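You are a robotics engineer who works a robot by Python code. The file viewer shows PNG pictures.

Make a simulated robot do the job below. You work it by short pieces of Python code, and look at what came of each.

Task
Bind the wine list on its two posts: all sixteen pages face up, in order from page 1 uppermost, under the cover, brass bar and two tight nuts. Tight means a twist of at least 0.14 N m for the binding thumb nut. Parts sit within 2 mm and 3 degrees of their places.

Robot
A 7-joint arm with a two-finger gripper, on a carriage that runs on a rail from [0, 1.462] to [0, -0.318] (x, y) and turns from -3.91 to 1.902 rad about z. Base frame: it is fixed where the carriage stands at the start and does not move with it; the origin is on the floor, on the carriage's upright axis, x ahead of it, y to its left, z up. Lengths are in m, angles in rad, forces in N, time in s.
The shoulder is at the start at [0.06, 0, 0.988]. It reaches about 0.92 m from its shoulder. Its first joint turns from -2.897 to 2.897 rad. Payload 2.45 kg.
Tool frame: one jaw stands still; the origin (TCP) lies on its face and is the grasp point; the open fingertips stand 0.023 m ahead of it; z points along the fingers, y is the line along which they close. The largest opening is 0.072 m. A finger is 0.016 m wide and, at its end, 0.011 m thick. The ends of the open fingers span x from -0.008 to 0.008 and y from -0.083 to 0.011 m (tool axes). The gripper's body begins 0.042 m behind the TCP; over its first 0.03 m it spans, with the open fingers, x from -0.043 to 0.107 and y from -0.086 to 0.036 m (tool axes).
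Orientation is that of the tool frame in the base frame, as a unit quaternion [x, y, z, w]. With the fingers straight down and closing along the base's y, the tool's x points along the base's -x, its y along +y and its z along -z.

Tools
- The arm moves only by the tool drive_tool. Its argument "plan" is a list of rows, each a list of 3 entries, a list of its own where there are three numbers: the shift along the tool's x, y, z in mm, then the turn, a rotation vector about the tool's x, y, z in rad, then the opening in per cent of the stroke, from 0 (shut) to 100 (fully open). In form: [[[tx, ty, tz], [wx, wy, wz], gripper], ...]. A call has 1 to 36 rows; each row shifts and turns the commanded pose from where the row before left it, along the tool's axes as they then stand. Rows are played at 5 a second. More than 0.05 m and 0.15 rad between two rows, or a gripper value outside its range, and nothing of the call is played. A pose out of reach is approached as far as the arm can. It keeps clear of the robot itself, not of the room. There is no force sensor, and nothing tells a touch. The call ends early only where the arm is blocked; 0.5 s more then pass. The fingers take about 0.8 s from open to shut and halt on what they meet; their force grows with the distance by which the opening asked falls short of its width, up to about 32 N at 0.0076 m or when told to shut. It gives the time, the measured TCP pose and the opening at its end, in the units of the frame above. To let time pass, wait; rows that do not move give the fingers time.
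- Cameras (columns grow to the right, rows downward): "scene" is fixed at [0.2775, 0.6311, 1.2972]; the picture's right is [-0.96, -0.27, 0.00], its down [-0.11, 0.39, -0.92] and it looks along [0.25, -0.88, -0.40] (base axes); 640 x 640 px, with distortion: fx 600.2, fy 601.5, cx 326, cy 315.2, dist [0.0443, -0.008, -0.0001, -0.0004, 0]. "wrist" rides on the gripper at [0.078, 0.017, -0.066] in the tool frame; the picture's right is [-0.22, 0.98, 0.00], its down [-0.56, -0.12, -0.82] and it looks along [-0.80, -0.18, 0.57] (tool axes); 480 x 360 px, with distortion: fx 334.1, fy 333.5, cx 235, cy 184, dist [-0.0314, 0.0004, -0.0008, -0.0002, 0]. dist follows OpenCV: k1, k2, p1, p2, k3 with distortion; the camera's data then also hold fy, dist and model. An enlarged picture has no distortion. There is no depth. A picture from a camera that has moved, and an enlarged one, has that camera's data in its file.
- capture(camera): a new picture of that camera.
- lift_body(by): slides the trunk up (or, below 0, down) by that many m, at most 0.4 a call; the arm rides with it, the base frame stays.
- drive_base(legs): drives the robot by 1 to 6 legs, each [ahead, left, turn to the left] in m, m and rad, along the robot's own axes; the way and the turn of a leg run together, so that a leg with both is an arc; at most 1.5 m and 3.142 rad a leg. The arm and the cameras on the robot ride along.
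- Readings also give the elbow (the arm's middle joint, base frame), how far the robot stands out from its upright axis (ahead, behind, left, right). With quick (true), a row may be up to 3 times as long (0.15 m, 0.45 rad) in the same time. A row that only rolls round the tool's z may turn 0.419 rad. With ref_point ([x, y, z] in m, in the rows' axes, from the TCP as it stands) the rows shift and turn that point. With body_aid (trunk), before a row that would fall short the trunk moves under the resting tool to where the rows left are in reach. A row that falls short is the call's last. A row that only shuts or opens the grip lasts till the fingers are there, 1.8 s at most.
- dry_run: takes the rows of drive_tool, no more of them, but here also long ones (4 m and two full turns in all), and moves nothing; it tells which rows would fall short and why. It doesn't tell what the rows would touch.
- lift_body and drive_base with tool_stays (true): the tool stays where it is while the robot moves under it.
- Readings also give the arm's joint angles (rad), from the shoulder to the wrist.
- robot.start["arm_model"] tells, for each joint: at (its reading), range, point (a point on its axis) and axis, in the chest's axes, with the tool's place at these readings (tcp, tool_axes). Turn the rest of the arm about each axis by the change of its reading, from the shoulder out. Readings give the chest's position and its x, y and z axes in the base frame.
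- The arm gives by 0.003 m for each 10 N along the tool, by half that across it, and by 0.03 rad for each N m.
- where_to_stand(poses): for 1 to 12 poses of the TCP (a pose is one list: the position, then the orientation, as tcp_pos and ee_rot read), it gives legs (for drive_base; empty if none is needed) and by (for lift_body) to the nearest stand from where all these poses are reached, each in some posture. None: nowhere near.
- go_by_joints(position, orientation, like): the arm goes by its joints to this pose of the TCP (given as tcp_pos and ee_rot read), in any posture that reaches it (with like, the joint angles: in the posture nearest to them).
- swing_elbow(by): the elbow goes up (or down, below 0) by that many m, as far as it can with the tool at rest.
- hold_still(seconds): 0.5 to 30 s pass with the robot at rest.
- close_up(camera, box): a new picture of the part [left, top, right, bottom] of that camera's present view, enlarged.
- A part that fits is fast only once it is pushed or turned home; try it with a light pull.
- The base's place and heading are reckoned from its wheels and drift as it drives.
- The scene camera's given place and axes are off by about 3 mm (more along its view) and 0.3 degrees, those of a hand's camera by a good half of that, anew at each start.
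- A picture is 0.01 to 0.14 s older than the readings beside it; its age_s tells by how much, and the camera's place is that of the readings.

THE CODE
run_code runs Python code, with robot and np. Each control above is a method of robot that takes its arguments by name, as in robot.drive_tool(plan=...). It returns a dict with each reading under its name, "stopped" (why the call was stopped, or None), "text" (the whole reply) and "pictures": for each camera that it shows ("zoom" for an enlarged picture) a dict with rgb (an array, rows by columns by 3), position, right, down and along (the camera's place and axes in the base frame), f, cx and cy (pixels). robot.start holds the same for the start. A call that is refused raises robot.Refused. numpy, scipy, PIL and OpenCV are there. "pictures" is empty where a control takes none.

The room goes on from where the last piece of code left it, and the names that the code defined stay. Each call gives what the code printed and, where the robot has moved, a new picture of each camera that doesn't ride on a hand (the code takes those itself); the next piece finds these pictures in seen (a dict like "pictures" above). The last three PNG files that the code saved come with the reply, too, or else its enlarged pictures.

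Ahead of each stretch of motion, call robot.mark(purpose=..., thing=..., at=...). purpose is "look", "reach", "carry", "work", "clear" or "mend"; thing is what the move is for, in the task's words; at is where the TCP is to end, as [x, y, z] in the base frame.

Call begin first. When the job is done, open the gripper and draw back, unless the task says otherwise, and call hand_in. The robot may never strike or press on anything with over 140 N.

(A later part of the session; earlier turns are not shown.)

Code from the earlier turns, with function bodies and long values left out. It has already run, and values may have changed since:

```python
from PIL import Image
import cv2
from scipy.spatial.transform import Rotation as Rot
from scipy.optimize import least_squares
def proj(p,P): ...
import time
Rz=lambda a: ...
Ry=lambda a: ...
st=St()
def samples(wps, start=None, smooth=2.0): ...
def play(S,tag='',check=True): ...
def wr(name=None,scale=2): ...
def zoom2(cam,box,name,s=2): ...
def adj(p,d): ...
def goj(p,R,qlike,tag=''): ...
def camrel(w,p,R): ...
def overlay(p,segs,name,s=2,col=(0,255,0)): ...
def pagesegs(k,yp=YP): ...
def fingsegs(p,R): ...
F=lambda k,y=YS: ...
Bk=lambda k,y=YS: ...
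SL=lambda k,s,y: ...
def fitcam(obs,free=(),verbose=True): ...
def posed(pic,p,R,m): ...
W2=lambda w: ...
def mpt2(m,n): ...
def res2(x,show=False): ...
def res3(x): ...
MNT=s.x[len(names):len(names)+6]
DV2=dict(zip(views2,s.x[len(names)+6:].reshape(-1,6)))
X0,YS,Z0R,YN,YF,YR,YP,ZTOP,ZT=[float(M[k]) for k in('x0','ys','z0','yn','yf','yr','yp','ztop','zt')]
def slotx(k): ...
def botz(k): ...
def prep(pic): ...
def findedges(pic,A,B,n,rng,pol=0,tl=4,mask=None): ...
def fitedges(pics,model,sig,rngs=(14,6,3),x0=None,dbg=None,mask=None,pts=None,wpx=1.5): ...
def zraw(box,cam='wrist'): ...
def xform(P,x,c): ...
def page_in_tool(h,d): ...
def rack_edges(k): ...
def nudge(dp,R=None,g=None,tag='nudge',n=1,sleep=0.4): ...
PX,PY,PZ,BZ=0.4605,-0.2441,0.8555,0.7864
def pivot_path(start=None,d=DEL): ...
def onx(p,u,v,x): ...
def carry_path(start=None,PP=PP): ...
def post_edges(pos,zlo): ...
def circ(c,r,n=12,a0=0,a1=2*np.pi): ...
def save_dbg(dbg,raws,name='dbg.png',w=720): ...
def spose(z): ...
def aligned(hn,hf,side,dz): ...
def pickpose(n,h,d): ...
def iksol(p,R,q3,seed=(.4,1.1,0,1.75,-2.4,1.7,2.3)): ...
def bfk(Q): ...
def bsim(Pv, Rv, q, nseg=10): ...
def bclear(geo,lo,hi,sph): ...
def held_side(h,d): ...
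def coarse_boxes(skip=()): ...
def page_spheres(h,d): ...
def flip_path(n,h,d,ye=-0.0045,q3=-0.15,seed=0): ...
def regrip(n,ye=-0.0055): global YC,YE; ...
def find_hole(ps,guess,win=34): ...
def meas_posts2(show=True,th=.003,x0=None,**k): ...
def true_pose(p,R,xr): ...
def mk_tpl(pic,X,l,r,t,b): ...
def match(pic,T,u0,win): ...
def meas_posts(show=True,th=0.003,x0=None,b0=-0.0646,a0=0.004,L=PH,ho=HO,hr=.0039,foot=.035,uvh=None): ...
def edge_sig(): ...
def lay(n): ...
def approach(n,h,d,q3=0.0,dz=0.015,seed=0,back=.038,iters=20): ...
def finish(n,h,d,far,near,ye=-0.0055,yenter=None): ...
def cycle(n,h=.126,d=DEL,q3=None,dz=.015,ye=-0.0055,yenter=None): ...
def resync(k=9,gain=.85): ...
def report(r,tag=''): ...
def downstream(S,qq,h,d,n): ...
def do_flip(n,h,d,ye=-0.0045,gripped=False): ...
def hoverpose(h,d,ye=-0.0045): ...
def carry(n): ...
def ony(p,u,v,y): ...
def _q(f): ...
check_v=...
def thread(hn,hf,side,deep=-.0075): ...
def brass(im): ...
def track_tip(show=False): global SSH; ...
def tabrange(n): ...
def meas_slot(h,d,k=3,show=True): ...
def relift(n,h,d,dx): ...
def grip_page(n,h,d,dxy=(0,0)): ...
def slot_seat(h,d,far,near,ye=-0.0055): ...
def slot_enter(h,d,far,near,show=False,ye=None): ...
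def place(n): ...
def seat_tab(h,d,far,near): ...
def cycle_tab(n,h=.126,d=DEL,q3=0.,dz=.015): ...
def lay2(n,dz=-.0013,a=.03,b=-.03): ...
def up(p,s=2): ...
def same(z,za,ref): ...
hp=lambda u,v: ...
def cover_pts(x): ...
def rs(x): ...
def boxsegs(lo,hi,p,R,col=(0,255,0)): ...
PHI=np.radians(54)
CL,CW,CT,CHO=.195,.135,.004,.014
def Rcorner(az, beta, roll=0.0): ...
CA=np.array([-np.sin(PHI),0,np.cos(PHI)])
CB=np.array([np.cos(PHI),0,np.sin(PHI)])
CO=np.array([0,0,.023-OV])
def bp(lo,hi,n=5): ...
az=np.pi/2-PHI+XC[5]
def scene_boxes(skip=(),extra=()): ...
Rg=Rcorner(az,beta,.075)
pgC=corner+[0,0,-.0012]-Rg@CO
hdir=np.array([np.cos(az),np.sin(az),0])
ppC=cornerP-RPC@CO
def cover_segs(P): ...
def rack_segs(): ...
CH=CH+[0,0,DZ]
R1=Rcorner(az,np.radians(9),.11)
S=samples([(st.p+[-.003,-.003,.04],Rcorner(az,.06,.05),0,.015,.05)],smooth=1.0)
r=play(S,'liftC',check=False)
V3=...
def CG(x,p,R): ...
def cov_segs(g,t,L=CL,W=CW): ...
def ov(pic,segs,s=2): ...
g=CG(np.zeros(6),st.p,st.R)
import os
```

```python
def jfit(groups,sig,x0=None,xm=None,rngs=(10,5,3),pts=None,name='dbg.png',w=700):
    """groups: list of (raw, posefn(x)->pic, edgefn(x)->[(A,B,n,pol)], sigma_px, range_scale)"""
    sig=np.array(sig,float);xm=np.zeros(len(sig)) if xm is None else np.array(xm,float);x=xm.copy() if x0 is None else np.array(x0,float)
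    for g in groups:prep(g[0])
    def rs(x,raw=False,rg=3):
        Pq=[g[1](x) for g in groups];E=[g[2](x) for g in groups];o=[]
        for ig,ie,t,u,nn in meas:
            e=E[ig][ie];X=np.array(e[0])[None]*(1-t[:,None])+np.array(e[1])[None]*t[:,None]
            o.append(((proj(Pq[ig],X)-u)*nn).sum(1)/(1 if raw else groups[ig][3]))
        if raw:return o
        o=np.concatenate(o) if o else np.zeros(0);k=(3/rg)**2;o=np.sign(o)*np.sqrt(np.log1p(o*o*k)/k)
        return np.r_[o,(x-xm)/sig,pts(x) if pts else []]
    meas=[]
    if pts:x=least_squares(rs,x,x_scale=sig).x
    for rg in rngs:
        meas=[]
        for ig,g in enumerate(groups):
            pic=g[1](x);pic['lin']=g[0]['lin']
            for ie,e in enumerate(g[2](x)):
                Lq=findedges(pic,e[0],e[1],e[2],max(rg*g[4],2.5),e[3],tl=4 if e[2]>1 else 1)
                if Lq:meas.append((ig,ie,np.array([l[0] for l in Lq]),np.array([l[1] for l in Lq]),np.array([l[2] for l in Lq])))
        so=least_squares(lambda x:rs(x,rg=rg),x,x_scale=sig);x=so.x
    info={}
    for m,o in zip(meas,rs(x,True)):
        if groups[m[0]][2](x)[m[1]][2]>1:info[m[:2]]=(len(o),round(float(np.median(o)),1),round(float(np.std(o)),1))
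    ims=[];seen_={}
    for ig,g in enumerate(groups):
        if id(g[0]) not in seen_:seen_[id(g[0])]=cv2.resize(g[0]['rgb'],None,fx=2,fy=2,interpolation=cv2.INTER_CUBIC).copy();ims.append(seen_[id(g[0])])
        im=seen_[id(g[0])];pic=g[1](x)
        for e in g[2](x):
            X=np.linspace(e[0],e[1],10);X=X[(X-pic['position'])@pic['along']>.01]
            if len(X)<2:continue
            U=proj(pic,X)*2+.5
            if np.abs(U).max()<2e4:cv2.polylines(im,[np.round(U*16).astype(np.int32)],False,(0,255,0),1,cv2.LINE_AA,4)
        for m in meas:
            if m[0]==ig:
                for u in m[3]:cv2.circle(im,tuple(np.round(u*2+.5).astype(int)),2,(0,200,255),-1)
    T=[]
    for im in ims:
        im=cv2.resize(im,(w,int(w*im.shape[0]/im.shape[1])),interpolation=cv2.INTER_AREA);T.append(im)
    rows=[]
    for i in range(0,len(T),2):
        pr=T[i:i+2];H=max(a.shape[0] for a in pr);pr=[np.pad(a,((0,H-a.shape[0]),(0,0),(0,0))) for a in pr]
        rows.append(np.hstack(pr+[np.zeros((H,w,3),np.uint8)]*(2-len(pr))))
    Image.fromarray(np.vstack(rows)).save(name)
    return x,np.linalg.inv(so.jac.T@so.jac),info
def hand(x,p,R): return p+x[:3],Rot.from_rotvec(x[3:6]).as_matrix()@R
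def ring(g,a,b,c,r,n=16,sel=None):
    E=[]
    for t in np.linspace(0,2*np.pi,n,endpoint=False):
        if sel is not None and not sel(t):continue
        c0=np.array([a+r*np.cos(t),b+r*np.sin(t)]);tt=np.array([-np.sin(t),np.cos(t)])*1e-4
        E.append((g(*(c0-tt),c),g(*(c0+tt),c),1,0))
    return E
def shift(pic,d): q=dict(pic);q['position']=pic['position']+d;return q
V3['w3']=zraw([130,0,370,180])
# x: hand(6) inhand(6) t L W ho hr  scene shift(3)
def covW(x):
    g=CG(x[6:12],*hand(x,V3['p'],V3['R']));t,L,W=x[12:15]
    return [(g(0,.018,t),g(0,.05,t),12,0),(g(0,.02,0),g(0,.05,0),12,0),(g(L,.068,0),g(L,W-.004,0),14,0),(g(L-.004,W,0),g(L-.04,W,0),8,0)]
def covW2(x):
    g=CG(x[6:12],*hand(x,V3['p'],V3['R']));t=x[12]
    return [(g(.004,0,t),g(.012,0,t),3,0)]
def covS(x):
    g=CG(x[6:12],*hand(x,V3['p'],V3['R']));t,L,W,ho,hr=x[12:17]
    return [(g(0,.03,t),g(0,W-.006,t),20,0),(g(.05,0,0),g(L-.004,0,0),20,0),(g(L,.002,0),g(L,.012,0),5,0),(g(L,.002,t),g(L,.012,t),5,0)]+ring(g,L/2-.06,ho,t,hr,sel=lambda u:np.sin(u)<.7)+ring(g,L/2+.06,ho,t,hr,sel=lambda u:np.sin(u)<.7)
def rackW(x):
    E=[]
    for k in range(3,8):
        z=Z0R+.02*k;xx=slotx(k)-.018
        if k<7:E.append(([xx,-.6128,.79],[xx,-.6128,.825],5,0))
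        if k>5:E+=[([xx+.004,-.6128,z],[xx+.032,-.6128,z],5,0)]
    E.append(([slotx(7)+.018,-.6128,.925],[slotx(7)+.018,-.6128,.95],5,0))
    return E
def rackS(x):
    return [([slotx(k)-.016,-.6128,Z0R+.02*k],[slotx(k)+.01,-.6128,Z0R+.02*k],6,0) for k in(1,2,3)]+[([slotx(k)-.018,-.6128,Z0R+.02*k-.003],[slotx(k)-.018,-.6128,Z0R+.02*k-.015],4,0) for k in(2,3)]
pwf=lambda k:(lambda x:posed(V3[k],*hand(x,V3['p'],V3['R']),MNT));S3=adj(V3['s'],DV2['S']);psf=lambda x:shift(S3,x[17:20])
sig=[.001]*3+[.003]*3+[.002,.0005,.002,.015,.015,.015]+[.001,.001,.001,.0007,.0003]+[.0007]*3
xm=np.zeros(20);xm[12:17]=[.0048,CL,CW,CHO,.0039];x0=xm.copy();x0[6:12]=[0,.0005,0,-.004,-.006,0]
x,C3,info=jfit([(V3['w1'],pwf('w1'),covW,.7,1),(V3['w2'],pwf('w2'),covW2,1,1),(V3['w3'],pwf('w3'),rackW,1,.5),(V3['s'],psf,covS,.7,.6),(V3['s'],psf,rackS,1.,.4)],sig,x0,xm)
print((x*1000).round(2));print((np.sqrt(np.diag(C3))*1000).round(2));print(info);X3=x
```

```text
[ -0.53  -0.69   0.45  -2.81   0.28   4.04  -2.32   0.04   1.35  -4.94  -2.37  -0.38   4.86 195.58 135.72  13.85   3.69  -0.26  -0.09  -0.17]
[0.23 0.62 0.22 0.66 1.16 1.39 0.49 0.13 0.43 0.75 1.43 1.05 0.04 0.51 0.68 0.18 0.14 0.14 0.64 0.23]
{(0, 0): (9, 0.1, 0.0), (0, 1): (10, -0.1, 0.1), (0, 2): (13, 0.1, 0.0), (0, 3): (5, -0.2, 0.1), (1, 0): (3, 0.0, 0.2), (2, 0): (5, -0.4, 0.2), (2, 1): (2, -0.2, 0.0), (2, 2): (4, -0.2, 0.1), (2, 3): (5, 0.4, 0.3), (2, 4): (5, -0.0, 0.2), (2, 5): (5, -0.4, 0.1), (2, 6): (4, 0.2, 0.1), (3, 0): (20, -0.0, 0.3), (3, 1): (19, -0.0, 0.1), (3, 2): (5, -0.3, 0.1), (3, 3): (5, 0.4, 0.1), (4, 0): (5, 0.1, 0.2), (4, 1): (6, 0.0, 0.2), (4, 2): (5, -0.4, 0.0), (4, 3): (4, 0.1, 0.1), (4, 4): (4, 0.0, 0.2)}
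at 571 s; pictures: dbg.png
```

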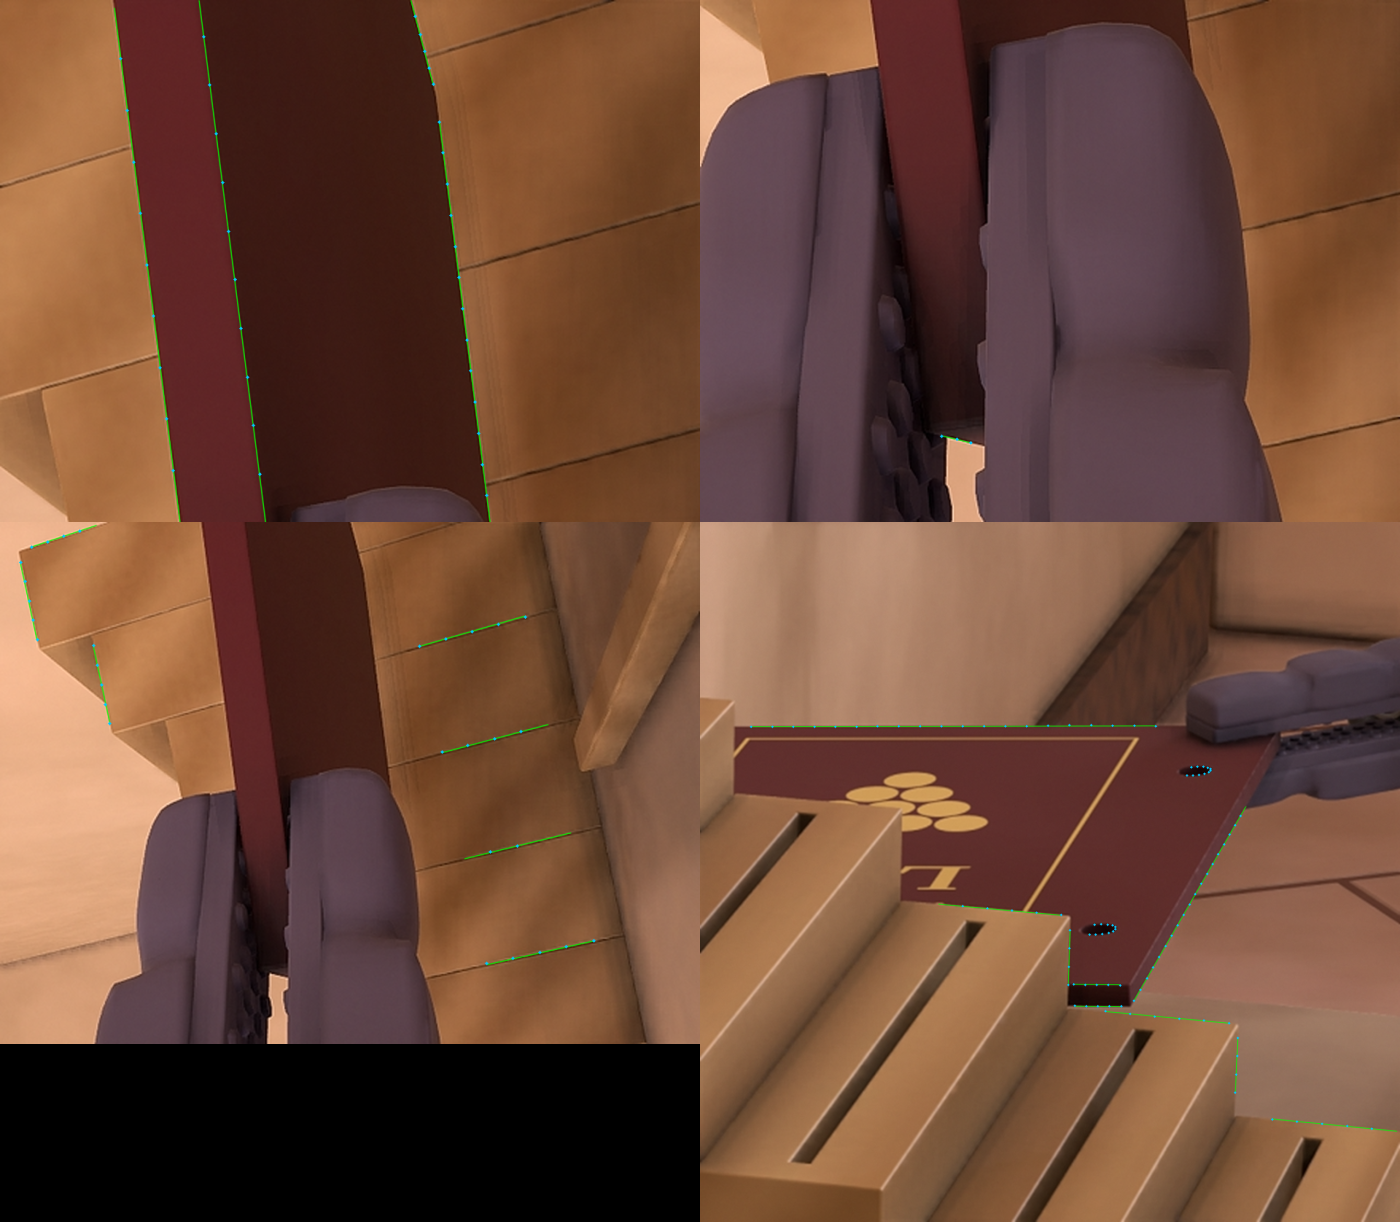

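```python
XCH=X3[6:12].copy();CT,CL,CW,CHO=.0049,X3[13],X3[14],X3[15]
gt=CG(XCH,np.zeros(3),np.eye(3));HELD_C=np.array([gt(a,b,c) for a in np.linspace(0,CL,14) for b in np.linspace(0,CW,10) for c in (0,CT)])
RPC=Rcorner(-PHI,0)@Rot.from_rotvec(XCH[3:]).as_matrix().T
PXn=PX-.0011;ppC=np.array([PXn,PY,PZ+.013])-RPC@gt(CL/2-.06,CHO,0);print(ppC,ppC+RPC@gt(CL/2+.06,CHO,0))
DY2=.488
S=samples([([.50,-.81,.935],Rcorner(az-.6,0),0,.04,.12),([ppC[0],ppC[1]-DY2,.955],RPC,0,.04,.12)])
qc=check_v(S,skip=('cover','strip2'),held=HELD_C,thr=.04,tag='turn');assert st.margin>.08 and st.worst['held'][0]>.012
CHs=CH.copy();CH=CH+[0,DY2,0];s2=(S[-1][0]+[0,DY2,0],RPC,0)
check_v(samples([(ppC,RPC,0),(ppC+[0,0,-.021],RPC,0),(ppC+[-.02,.027,-.021],RPC,14)],start=s2),q=qc,start=s2,thr=.03,tag='down');CH=CHs
play(S,'turnC')
```

```text
[ 0.4178 -0.2289  0.8685] [ 0.5794 -0.2441  0.8685]
turn 16 rows q [ 1.29  0.65  0.62  2.36  0.67 -1.69 -1.45] lim j4 0.21 |j6|min 1.16 vmax 0.21 {'held': (19, 'rackR3', 2)}
down 6 rows q [ 1.29  0.99  0.6   2.42  0.79 -2.2  -1.28] lim j4 0.14 |j6|min 1.73 vmax 0.12 {'fix': (9, 'stack', 4), 'mov': (22, 'stack', 4), 'body': (18, 'rackL0', 4), 'ring': (28, 'table', 4), 'wrist': (22, 'table', 4)}
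turnC t 574.1 err [-0.5  0.6  0.2] [-3. -0.  2.] w 0.0054 q [ 1.3   0.66  0.63  2.36  0.67 -1.7  -1.45]
at 574 s; pictures: scene
```

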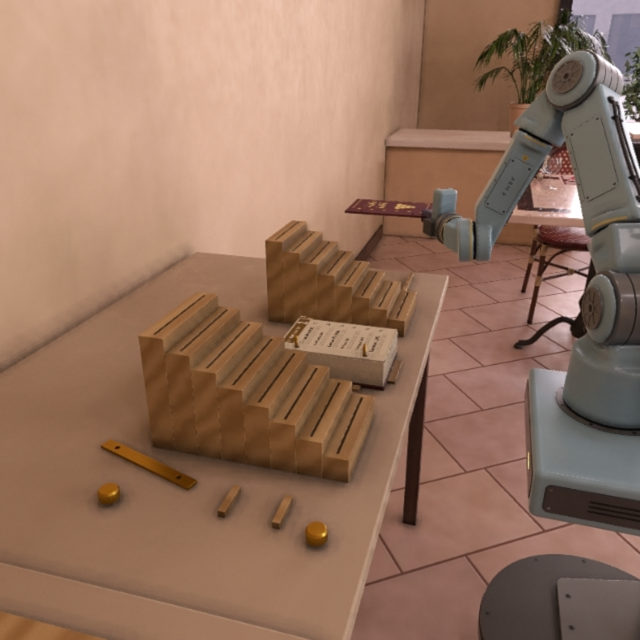

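```python
r0=dict(st.last);r=robot.drive_base(legs=[[0,DY2,0]]);print(r['robot x, y, heading'],r0['robot x, y, heading'],r['chest position'],r['stopped'])
assert not r['stopped']
st.p=st.p+[0,DY2,0];CH=CH+[0,DY2,0];report(r,'drive')
e=np.array(r['tcp_pos'])-st.p;dyb=(r['chest position'][1]+r['robot x, y, heading'][1])/2-CH[1];print(dyb)
st.p=st.p+[0,(2*dyb+e[1])/3,0];CH=CH+[0,dyb,0];st.nsync=len(st.log)
S=samples([(ppC+[0,0,.03],RPC,0,.03),(ppC+[0,0,.002],RPC,0,.014)])
check_v(S,held=HELD_C,thr=.03,tag='down')
play(S,'hoverC');time.sleep(.3)
V4=dict(p=st.p.copy(),R=st.R.copy(),r=dict(st.last),full=wr('w.png'))
zoom2('scene',[275,290,415,400],'z2.png',s=2)
```

```text
[-0.0022, 0.1787, 0.002] [0.0022, -0.3117, -0.003] [-0.0001, 0.1768, 0.9388] None
drive t 577.1 err [-1.   3.5  0.6] [-2. -3.  2.] w 0.0054 q [ 1.3   0.66  0.63  2.36  0.66 -1.7  -1.45] 
0.0044500000000000095
down 6 rows q [ 1.28  0.91  0.58  2.33  0.68 -1.96 -1.38] lim j4 0.21 |j6|min 1.72 vmax 0.08 {'fix': (20, 'post0', 5), 'mov': (25, 'post0', 5), 'held': (15, 'post0', 5)}
hoverC t 579.5 err [-1.8 -0.4  0.3] [ 0. -4.  1.] w 0.0054 q [ 1.27  0.91  0.57  2.33  0.68 -1.96 -1.37]
at 580 s; pictures: scene, w.png, z2.png
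```

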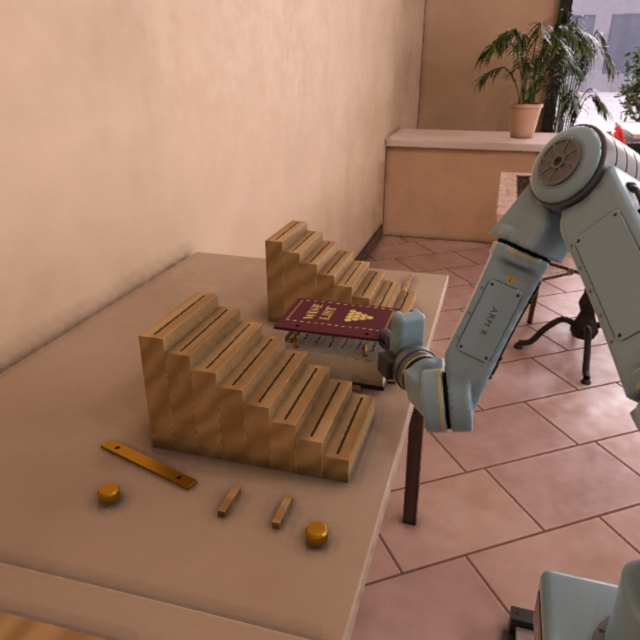

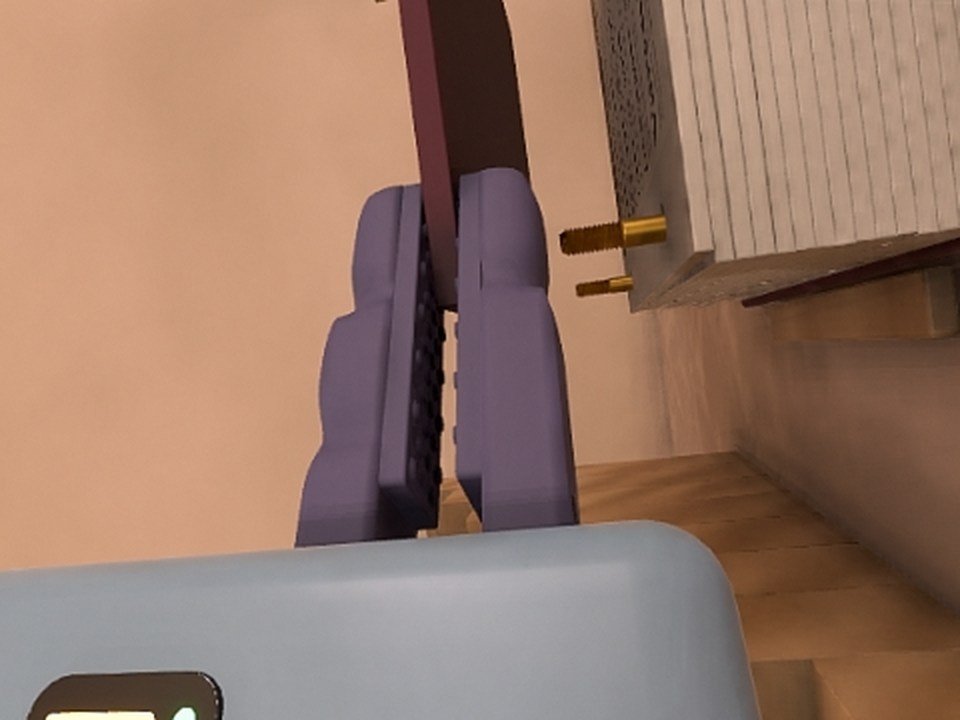

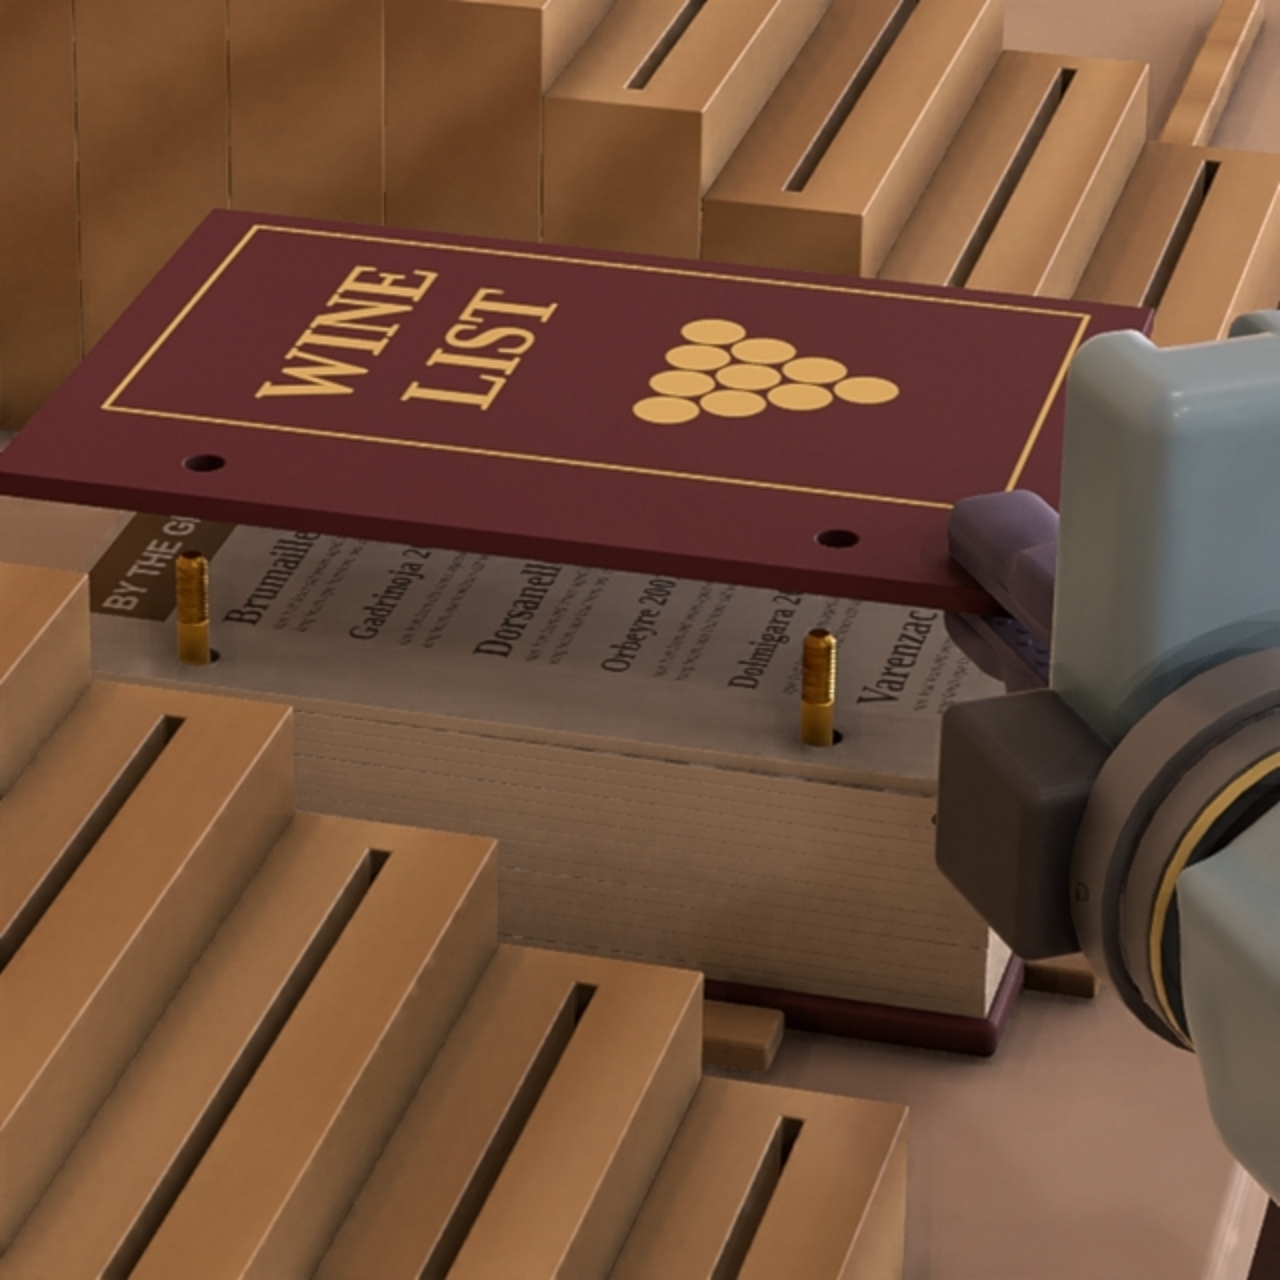

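```python
def posts_E(pos,zlo,zhi=PZ-.0135,which=(0,1),tip=True):
    E=[]
    for i in which:
        c=np.array([PXn+.12*i,PY,0]);d=c-pos;el=d[2]+PZ;d[2]=0;dist=np.linalg.norm(d);d/=dist;nn=np.array([-d[1],d[0],0])
        for sgn in(1,-1):E.append((c+sgn*.003*nn+[0,0,zlo],c+sgn*.003*nn+[0,0,zhi],8,0))
        if tip:
            off=RT*d*(1 if el<0 else -1)
            E.append((c+off+.0005*nn+[0,0,PZ],c+off-.0005*nn+[0,0,PZ],3,0))
    return E
RT=.0018
def meas_cover(xprev=None,zl=.8355):
    V=dict(p=st.p.copy(),R=st.R.copy(),w1=zraw([180,0,300,90]),w2=zraw([180,80,300,170]),w3=zraw([265,95,355,162]),w4=zraw([280,0,440,135]),s1=zraw([340,312,393,365],'scene'),s2=zraw([272,305,325,358],'scene'),s3=zraw([275,290,415,400],'scene'))
    H=lambda x:hand(x,V['p'],V['R'])
    def cW(x):
        g=CG(x[6:12],*H(x));t,L,W=x[12:15]
        return [(g(0,.018,t),g(0,.05,t),12,0),(g(0,.02,0),g(0,.05,0),12,0),(g(L,.068,0),g(L,W-.004,0),14,0),(g(L-.004,W,0),g(L-.04,W,0),8,0)]
    def cW2(x):
        g=CG(x[6:12],*H(x));t=x[12];return [(g(.004,0,t),g(.012,0,t),3,0)]
    def cS(i):
        def f(x):
            g=CG(x[6:12],*H(x));t,L,W,ho,hr=x[12:17];a=L/2-.06+.12*i
            return [(g(a-.012,0,0),g(a+.02,0,0),10,0)]+ring(g,a,ho,t,hr,sel=lambda u:np.cos(u)<.8)
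        return f
    def cS3(x):
        g=CG(x[6:12],*H(x));t,L,W,ho,hr=x[12:17];return [(g(.01,W,t),g(L-.005,W,t),20,0),(g(L,.02,t),g(L,W-.005,t),14,0)]
    def stW(x): return [([x[21],PY-.012,st.stack],[x[21],PY-.05,st.stack],10,0),([x[21]+.19,PY-.06,st.stack],[x[21]+.19,PY-.11,st.stack],10,0)][1:]
    pw=lambda k:(lambda x:posed(V[k],*H(x),MNT))
    def ps(k):
        S_=adj(V[k],DV2['S'])
        def f(x):
            q=shift(S_,x[17:20]);Rr=Rz(x[20]);c=np.array([PXn,PY,PZ]);q['position']=Rr@(q['position']-c)+c
            for kk in('right','down','along'):q[kk]=Rr@q[kk]
            return q
        return f
    cpos=posed(V['w3'],V['p'],V['R'],MNT)['position'];spos=np.array(V['s1']['position'])
    sig=np.r_[[.003,.003,.0015],[.003,.003,.005],[.0006,.0002,.0006,.002,.002,.002],[.00005,.0005,.0007,.0002,.0002],[.001]*3,.004,.001]
    xm=np.r_[np.zeros(6),X3[6:17],0,0,0,0,PXn-.036];x0=xm.copy() if xprev is None else xprev.copy()
    G=[(V['w1'],pw('w1'),cW,.7,.6),(V['w2'],pw('w2'),cW2,1,.6),(V['w3'],pw('w3'),lambda x:posts_E(cpos,zl+.002),.8,1),(V['w4'],pw('w4'),stW,1.5,.6),
       (V['s1'],ps('s1'),cS(0),.7,1),(V['s1'],ps('s1'),lambda x:posts_E(spos,zl,which=(0,)),.7,.6),(V['s2'],ps('s2'),cS(1),.7,1),(V['s2'],ps('s2'),lambda x:posts_E(spos,zl,which=(1,)),.7,.6),(V['s3'],ps('s3'),cS3,.7,.4)]
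    return V,G,sig,xm,x0,H,pw,ps
V,G,sig,xm,x0,H,pw,ps=meas_cover()
big=adj(zoom2('scene',[275,290,415,400],'z2.png',s=2),DV2['S']);full=V4['full']
def pts(x):
    g=CG(x[6:12],*H(x));t,L,W,ho,hr=x[12:17];sb=shift(big,x[17:20]);pf=posed(full,*H(x),MNT)
    return np.r_[proj(sb,g(L/2-.06,ho,t))[0]-(838,539),proj(sb,g(L/2+.06,ho,t))[0]-(204,463),proj(sb,[PXn,PY,PZ])[0]-(820,633),proj(sb,[PXn+.12,PY,PZ])[0]-(191,554),
      (proj(pf,[PXn,PY,PZ])[0]-hp(560,242))*2,(proj(pf,[PXn+.12,PY,PZ])[0]-hp(576,290))*2]/3
x,C4,info=jfit(G,sig,x0,xm,rngs=(8,4,3),pts=pts,w=640)
print((x*1000).round(2));print((np.sqrt(np.diag(C4))*1000).round(2));print(info)
def holes(x):
    g=CG(x[6:12],*H(x));t,L,W,ho,hr=x[12:17]
    return np.r_[g(L/2-.06,ho,0)-[PXn,PY,PZ],g(L/2+.06,ho,0)-[PXn+.12,PY,PZ],g(L/2,W,0)[2]-g(L/2,ho,0)[2]]
J=np.array([(holes(x+1e-6*e)-holes(x))/1e-6 for e in np.eye(len(x))]).T
print((holes(x)*1000).round(2),(np.sqrt(np.diag(J@C4@J.T))*1000).round(2));X4=x
```

```text
[ -2.62   0.05  -0.38  -3.34  -0.87  -1.36  -1.99   0.06   1.14  -6.71  -4.03  -1.75   4.82 195.96 135.52  13.88   3.79   0.07  -1.61  -0.68  -2.9  423.12]
[0.42 0.09 0.05 1.38 0.53 0.39 0.28 0.08 0.24 0.54 1.19 0.76 0.03 0.25 0.36 0.09 0.05 0.1  0.4  0.19 1.06 0.97]
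{(0, 0): (9, -0.1, 0.0), (0, 1): (10, 0.1, 0.1), (0, 2): (13, 0.1, 0.0), (0, 3): (5, -0.3, 0.0), (1, 0): (3, 0.5, 0.2), (2, 0): (8, -0.1, 0.4), (2, 1): (3, 1.4, 0.0), (2, 2): (3, -0.2, 0.0), (2, 3): (8, -0.3, 0.0), (2, 4): (8, 0.4, 0.0), (2, 5): (3, 0.0, 0.0), (3, 0): (10, -0.4, 0.1), (4, 0): (10, 0.1, 0.2), (5, 0): (4, -0.2, 0.2), (5, 1): (6, 0.0, 0.3), (5, 2): (3, 0.2, 0.0), (6, 0): (10, 0.0, 0.1), (7, 0): (3, 0.6, 0.8), (7, 1): (8, -0.0, 0.1), (7, 2): (3, 0.4, 0.1), (8, 0): (20, 0.0, 0.1), (8, 1): (14, -0.0, 0.2)}
[-2.81  0.01 14.59 -2.81  0.04 14.44  0.33] [0.08 0.13 0.06 0.08 0.19 0.07 0.14]
at 580 s; pictures: z2.png
```

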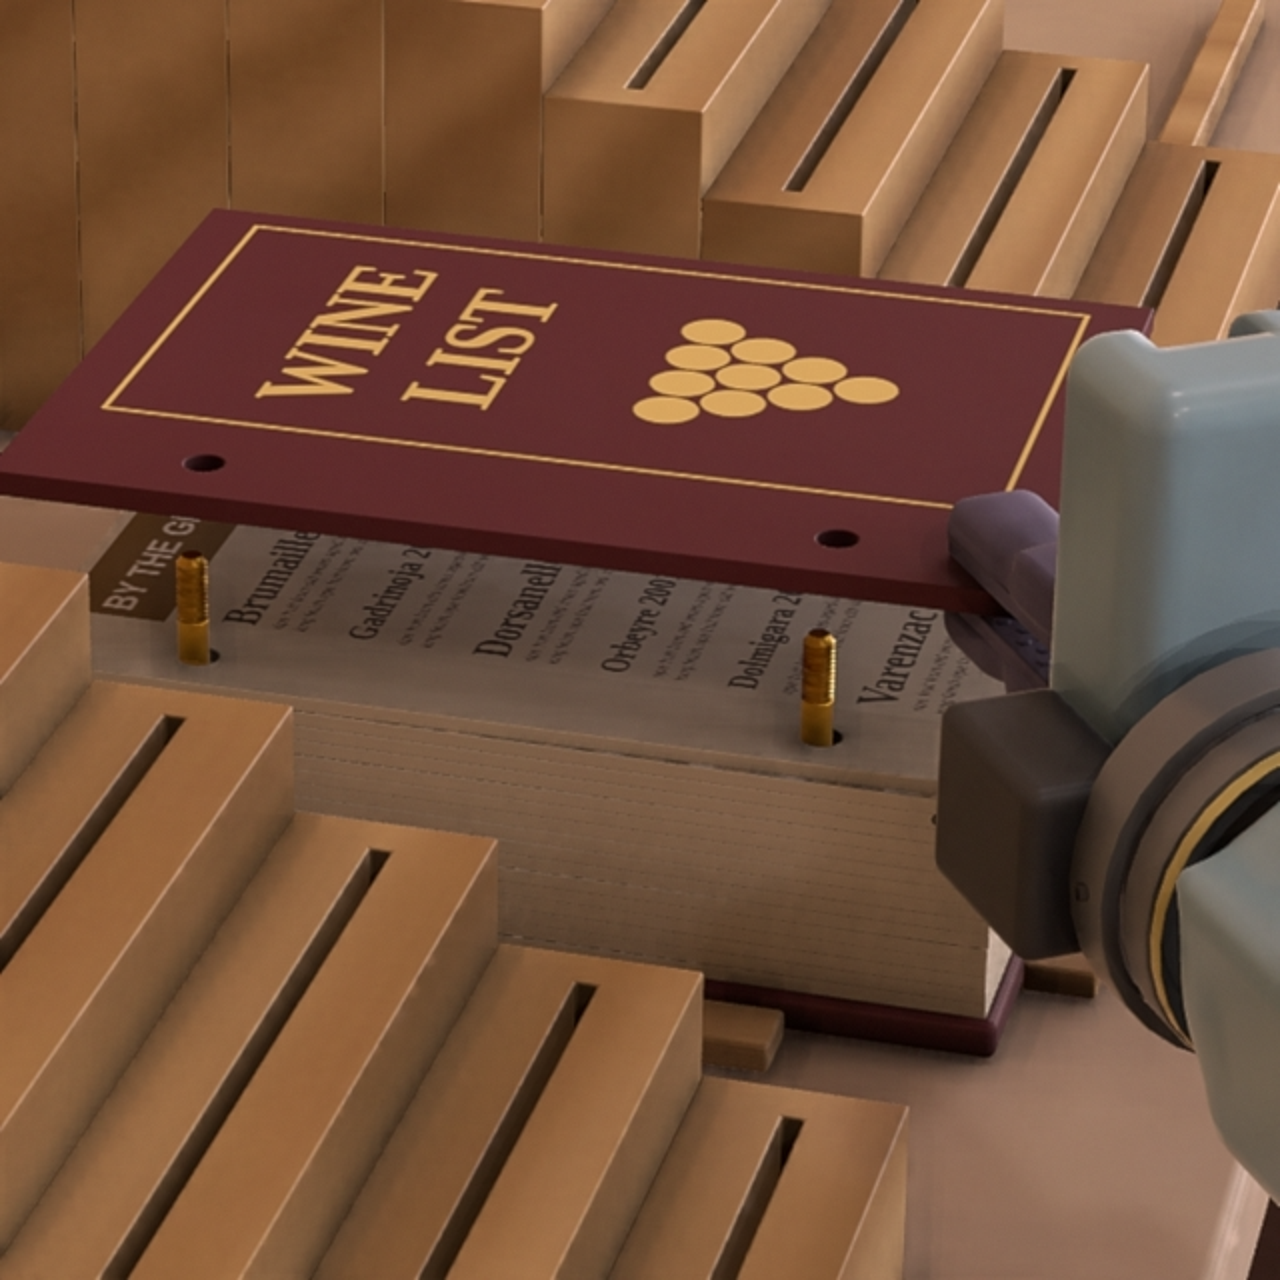

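View dbg.png

```text
The path dbg.png is not an absolute path, it should start with `/`. Maybe you meant /dbg.png?
```

```python
Image.open('dbg.png').save('d1.png')
```

```text
at 580 s; pictures: none, as the robot has not moved
```

```python
im=Image.open('dbg.png');print(im.size);a=np.array(im);Image.fromarray(a[:1000]).save('z1.png');Image.fromarray(a[950:1600]).save('z3.png')
```

```text
(1280, 2234)
at 580 s; pictures: z1.png, z3.png
```

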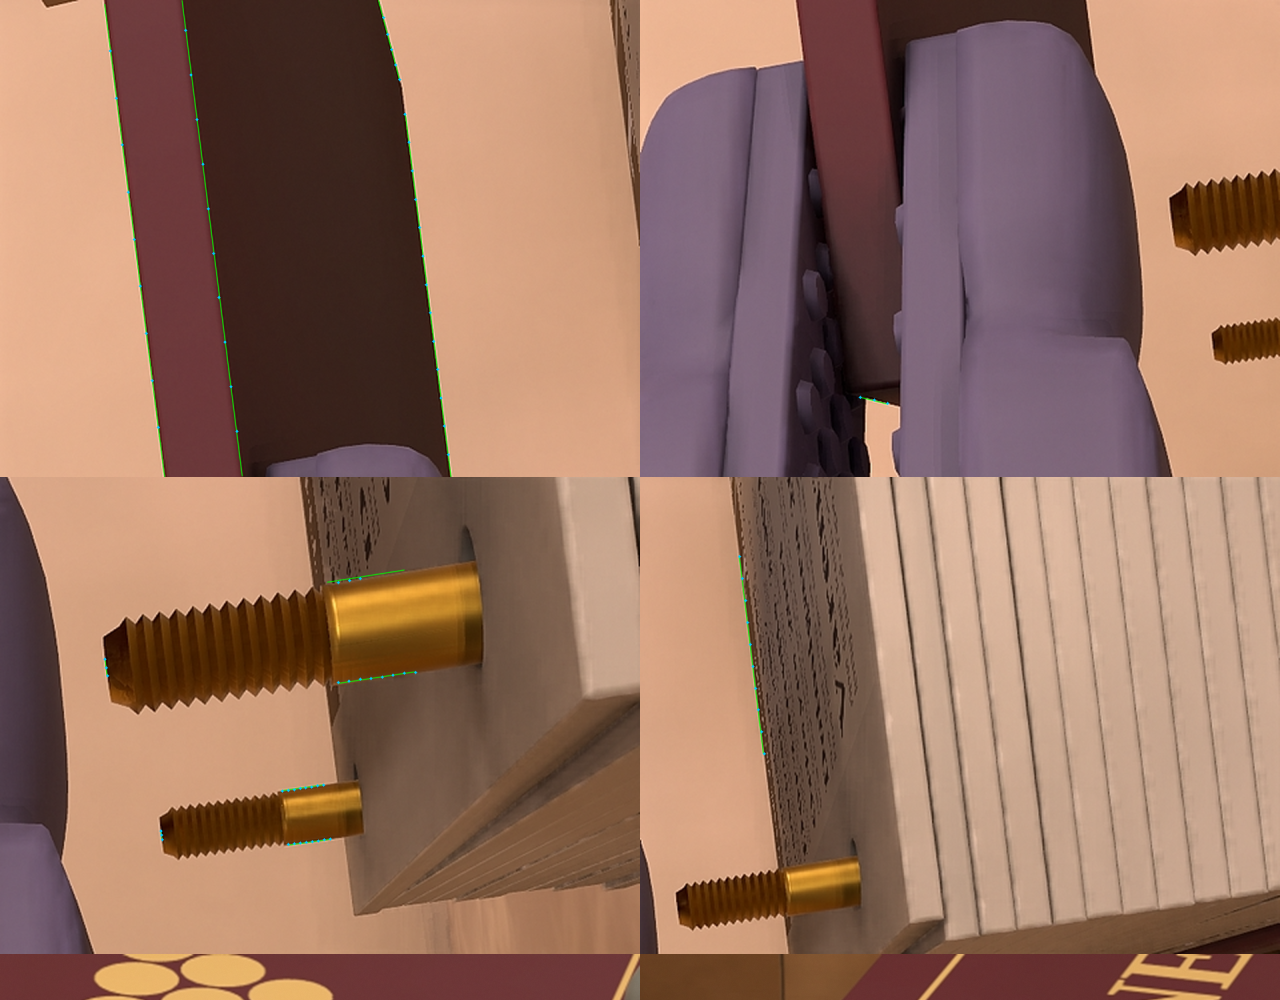

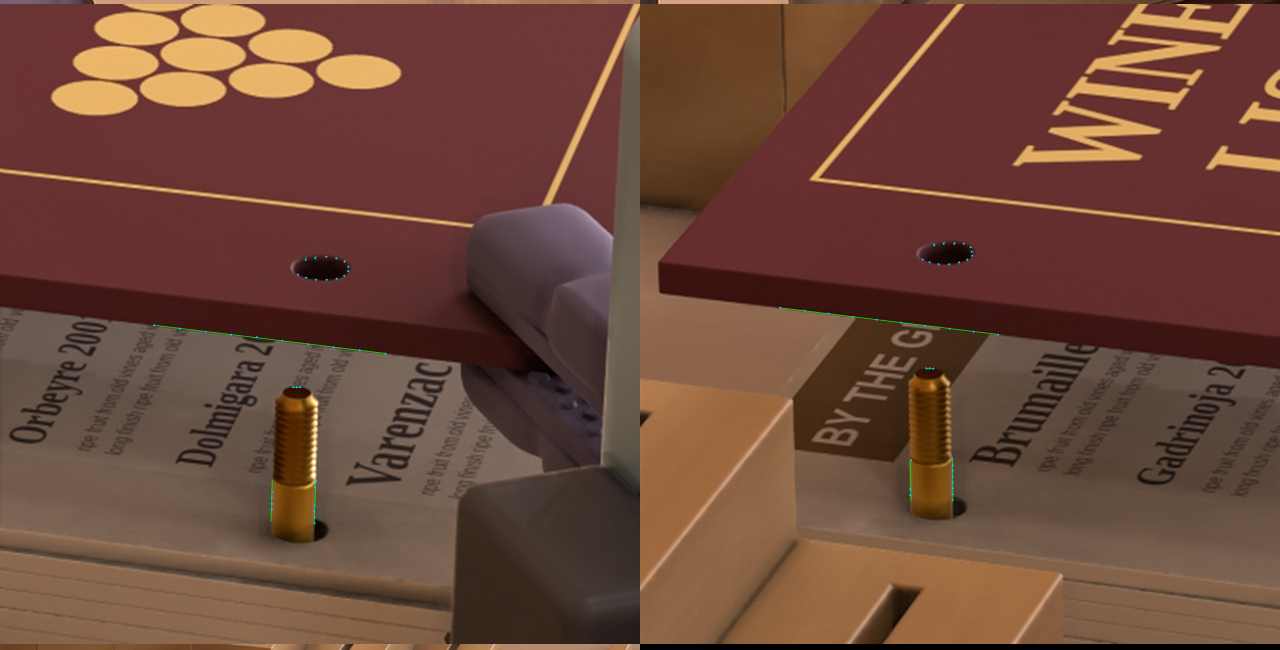

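```python
hh=holes(X4);p1=st.p-[(hh[0]+hh[3])/2-.0001,(hh[1]+hh[4])/2,(hh[2]+hh[5])/2];z=(hh[2]+hh[5])/2
r=play([(p1+[0,0,a],st.R,0) for a in (z*.66,z*.36,.002,-.0004,-.0026,-.005,-.007)],'thread',check=False);time.sleep(.3)
def cov_look(name='thr.png'):
    a=zraw([340,312,393,365],'scene')['rgb'];b=zraw([272,305,325,358],'scene')['rgb'];w=zraw([200,40,380,175])['rgb']
    Image.fromarray(np.hstack([b,a,cv2.resize(w,(858,640))])).save(name)
cov_look()
```

```text
thread t 581.4 err [-1.6 -1.9  0.7] [-2. -3.  2.] w 0.0054 q [ 1.27  0.97  0.57  2.31  0.68 -2.01 -1.36]
at 581 s; pictures: scene
```

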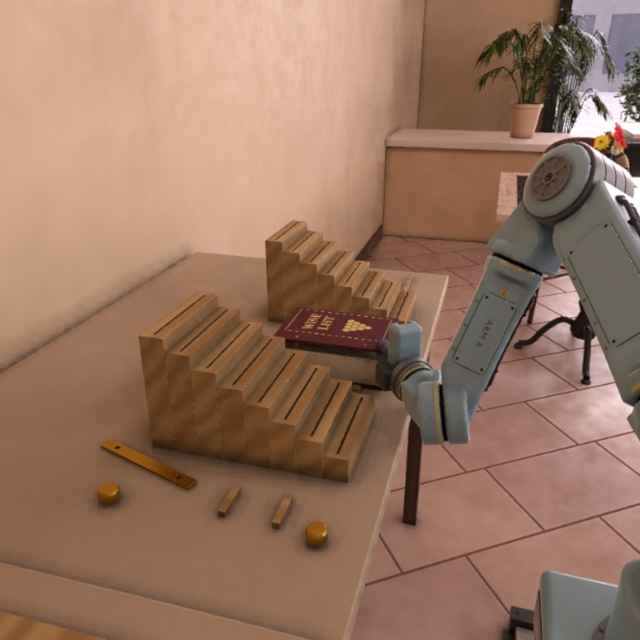

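```python
def cov_look(name='thr.png'):
    a=zraw([340,312,393,365],'scene')['rgb'];b=zraw([272,305,325,358],'scene')['rgb'];w=zraw([200,40,380,175])['rgb']
    Image.fromarray(np.vstack([np.hstack([b,a])[150:],cv2.resize(w,(1280,955))[100:750]])).save(name)
cov_look()
```

```text
at 581 s; pictures: thr.png
```

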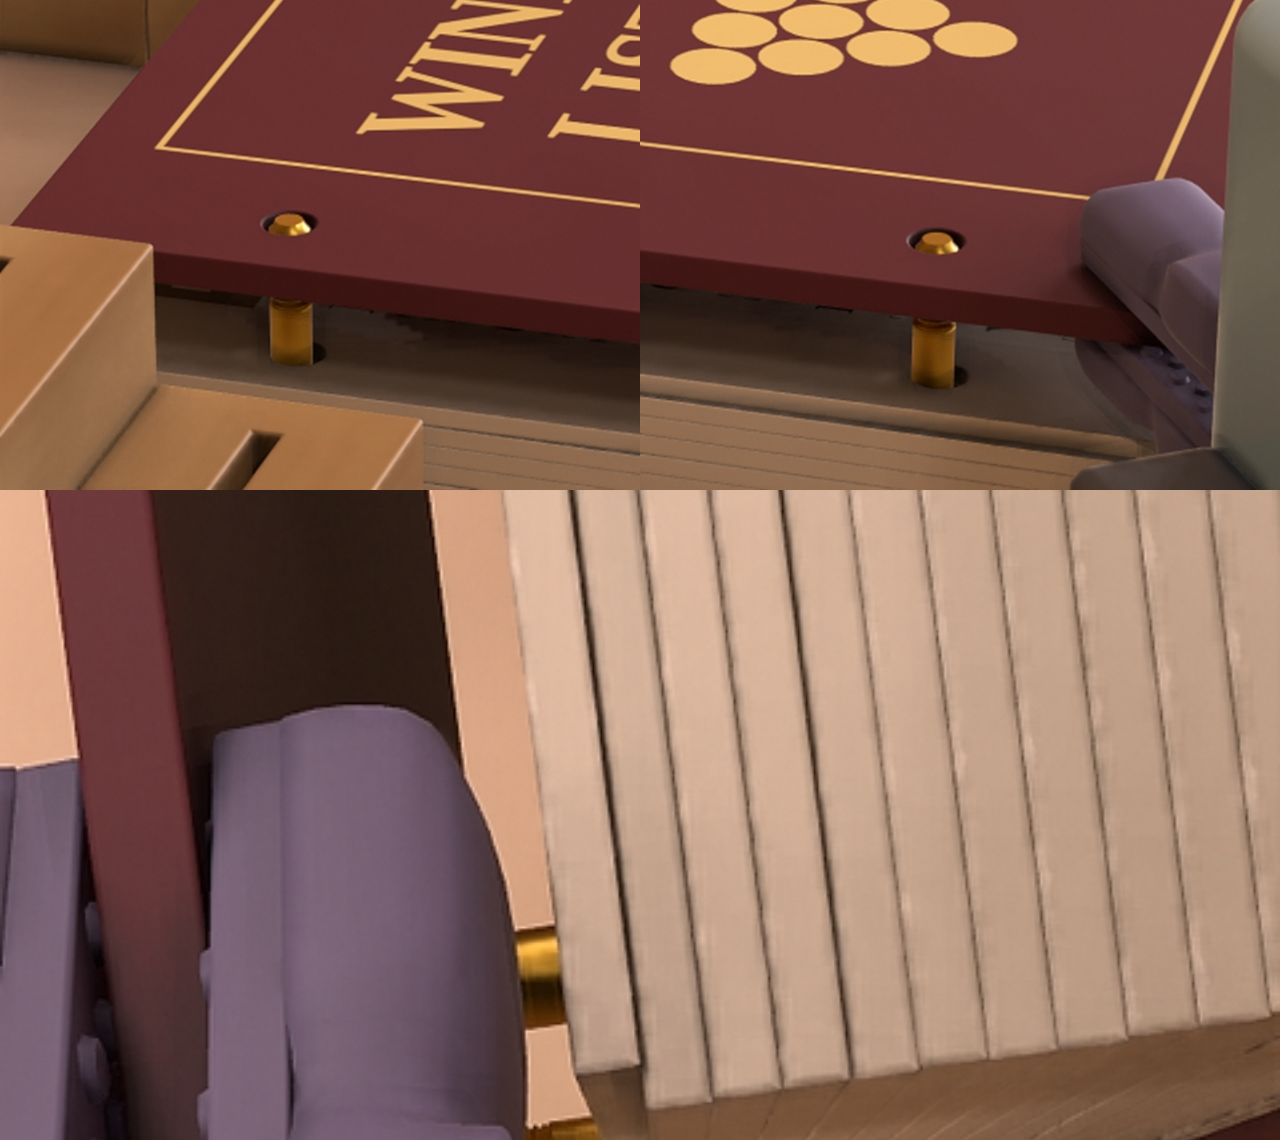

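```python
hc=st.p+st.R@gt(CL/2-.06,CHO,0);Rr=Ry(.05)
p2=hc+Rr@(st.p-hc)+[0,0,-.0027]
S=samples([(p2,Rr@st.R,0,.003,.017)],smooth=1.0);play(S,'tip',check=False);time.sleep(.25)
cov_look()
```

```text
tip t 582.4 err [-1.7 -2.   1.2] [-5. -5.  1.] w 0.0054 q [ 1.25  0.95  0.55  2.31  0.68 -1.97 -1.4 ]
at 582 s; pictures: scene, thr.png
```

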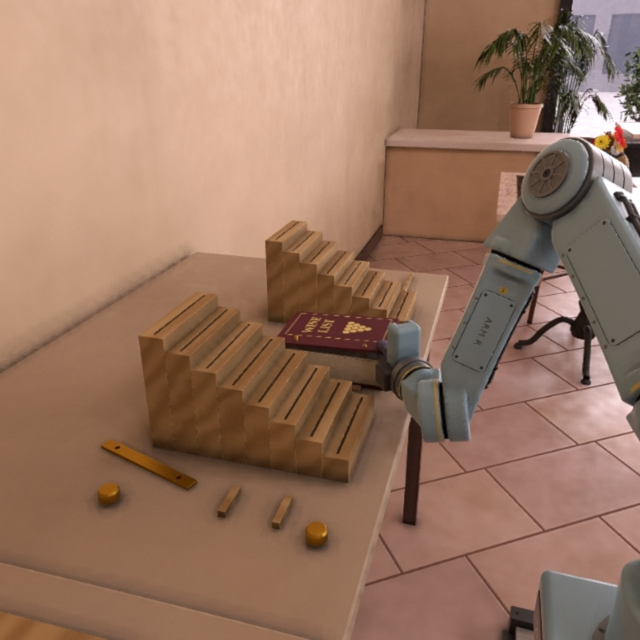

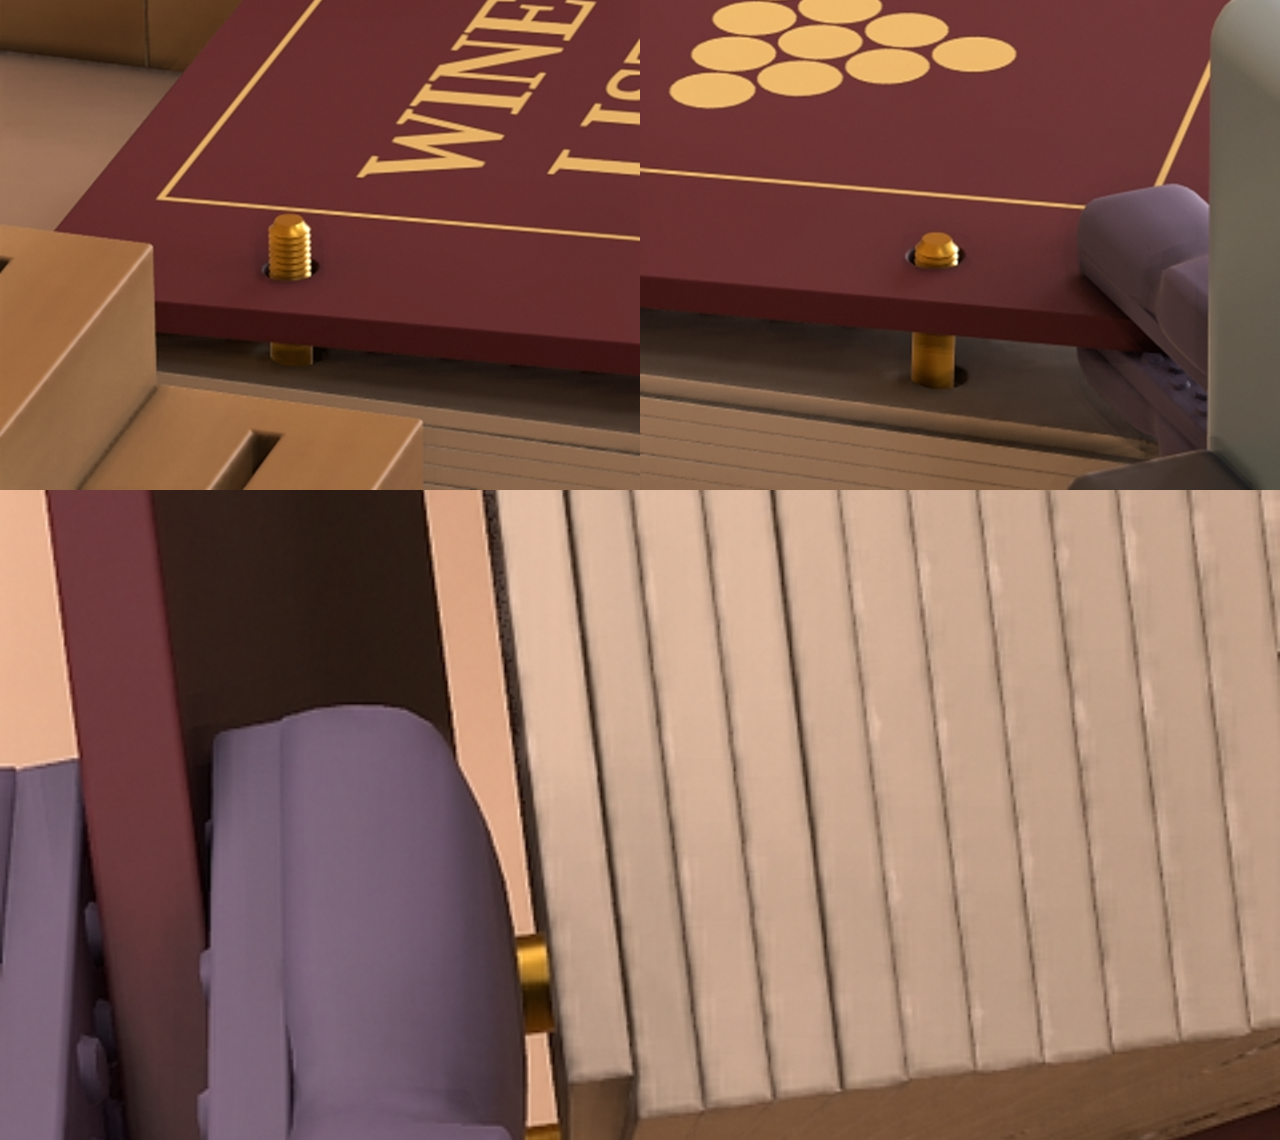

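```python
hd=st.R[:,2]*[1,1,0];hd/=np.linalg.norm(hd)
pe=st.p-.029*hd+[0,0,-.0005]
robot.mark(purpose='clear',thing='cover',at=[float(a) for a in pe])
S=[(st.p.copy(),st.R.copy(),15)]+samples([(pe,None,18,.016)],start=(st.p,st.R,15),smooth=1.0)
check_v(S,thr=.01);assert st.margin>.05
play(S,'laidC');time.sleep(.4)
cov_look()
```

```text
4 rows q [ 1.27  0.96  0.58  2.4   0.75 -2.09 -1.36] lim j4 0.17 |j6|min 1.96 vmax 0.07 {'fix': (2, 'stack', 1)}
laidC t 584.4 err [-1.3 -1.6 -0.1] [ 3. -3.  4.] w 0.0129 q [ 1.28  0.96  0.58  2.4   0.74 -2.08 -1.36]
at 584 s; pictures: scene, thr.png
```

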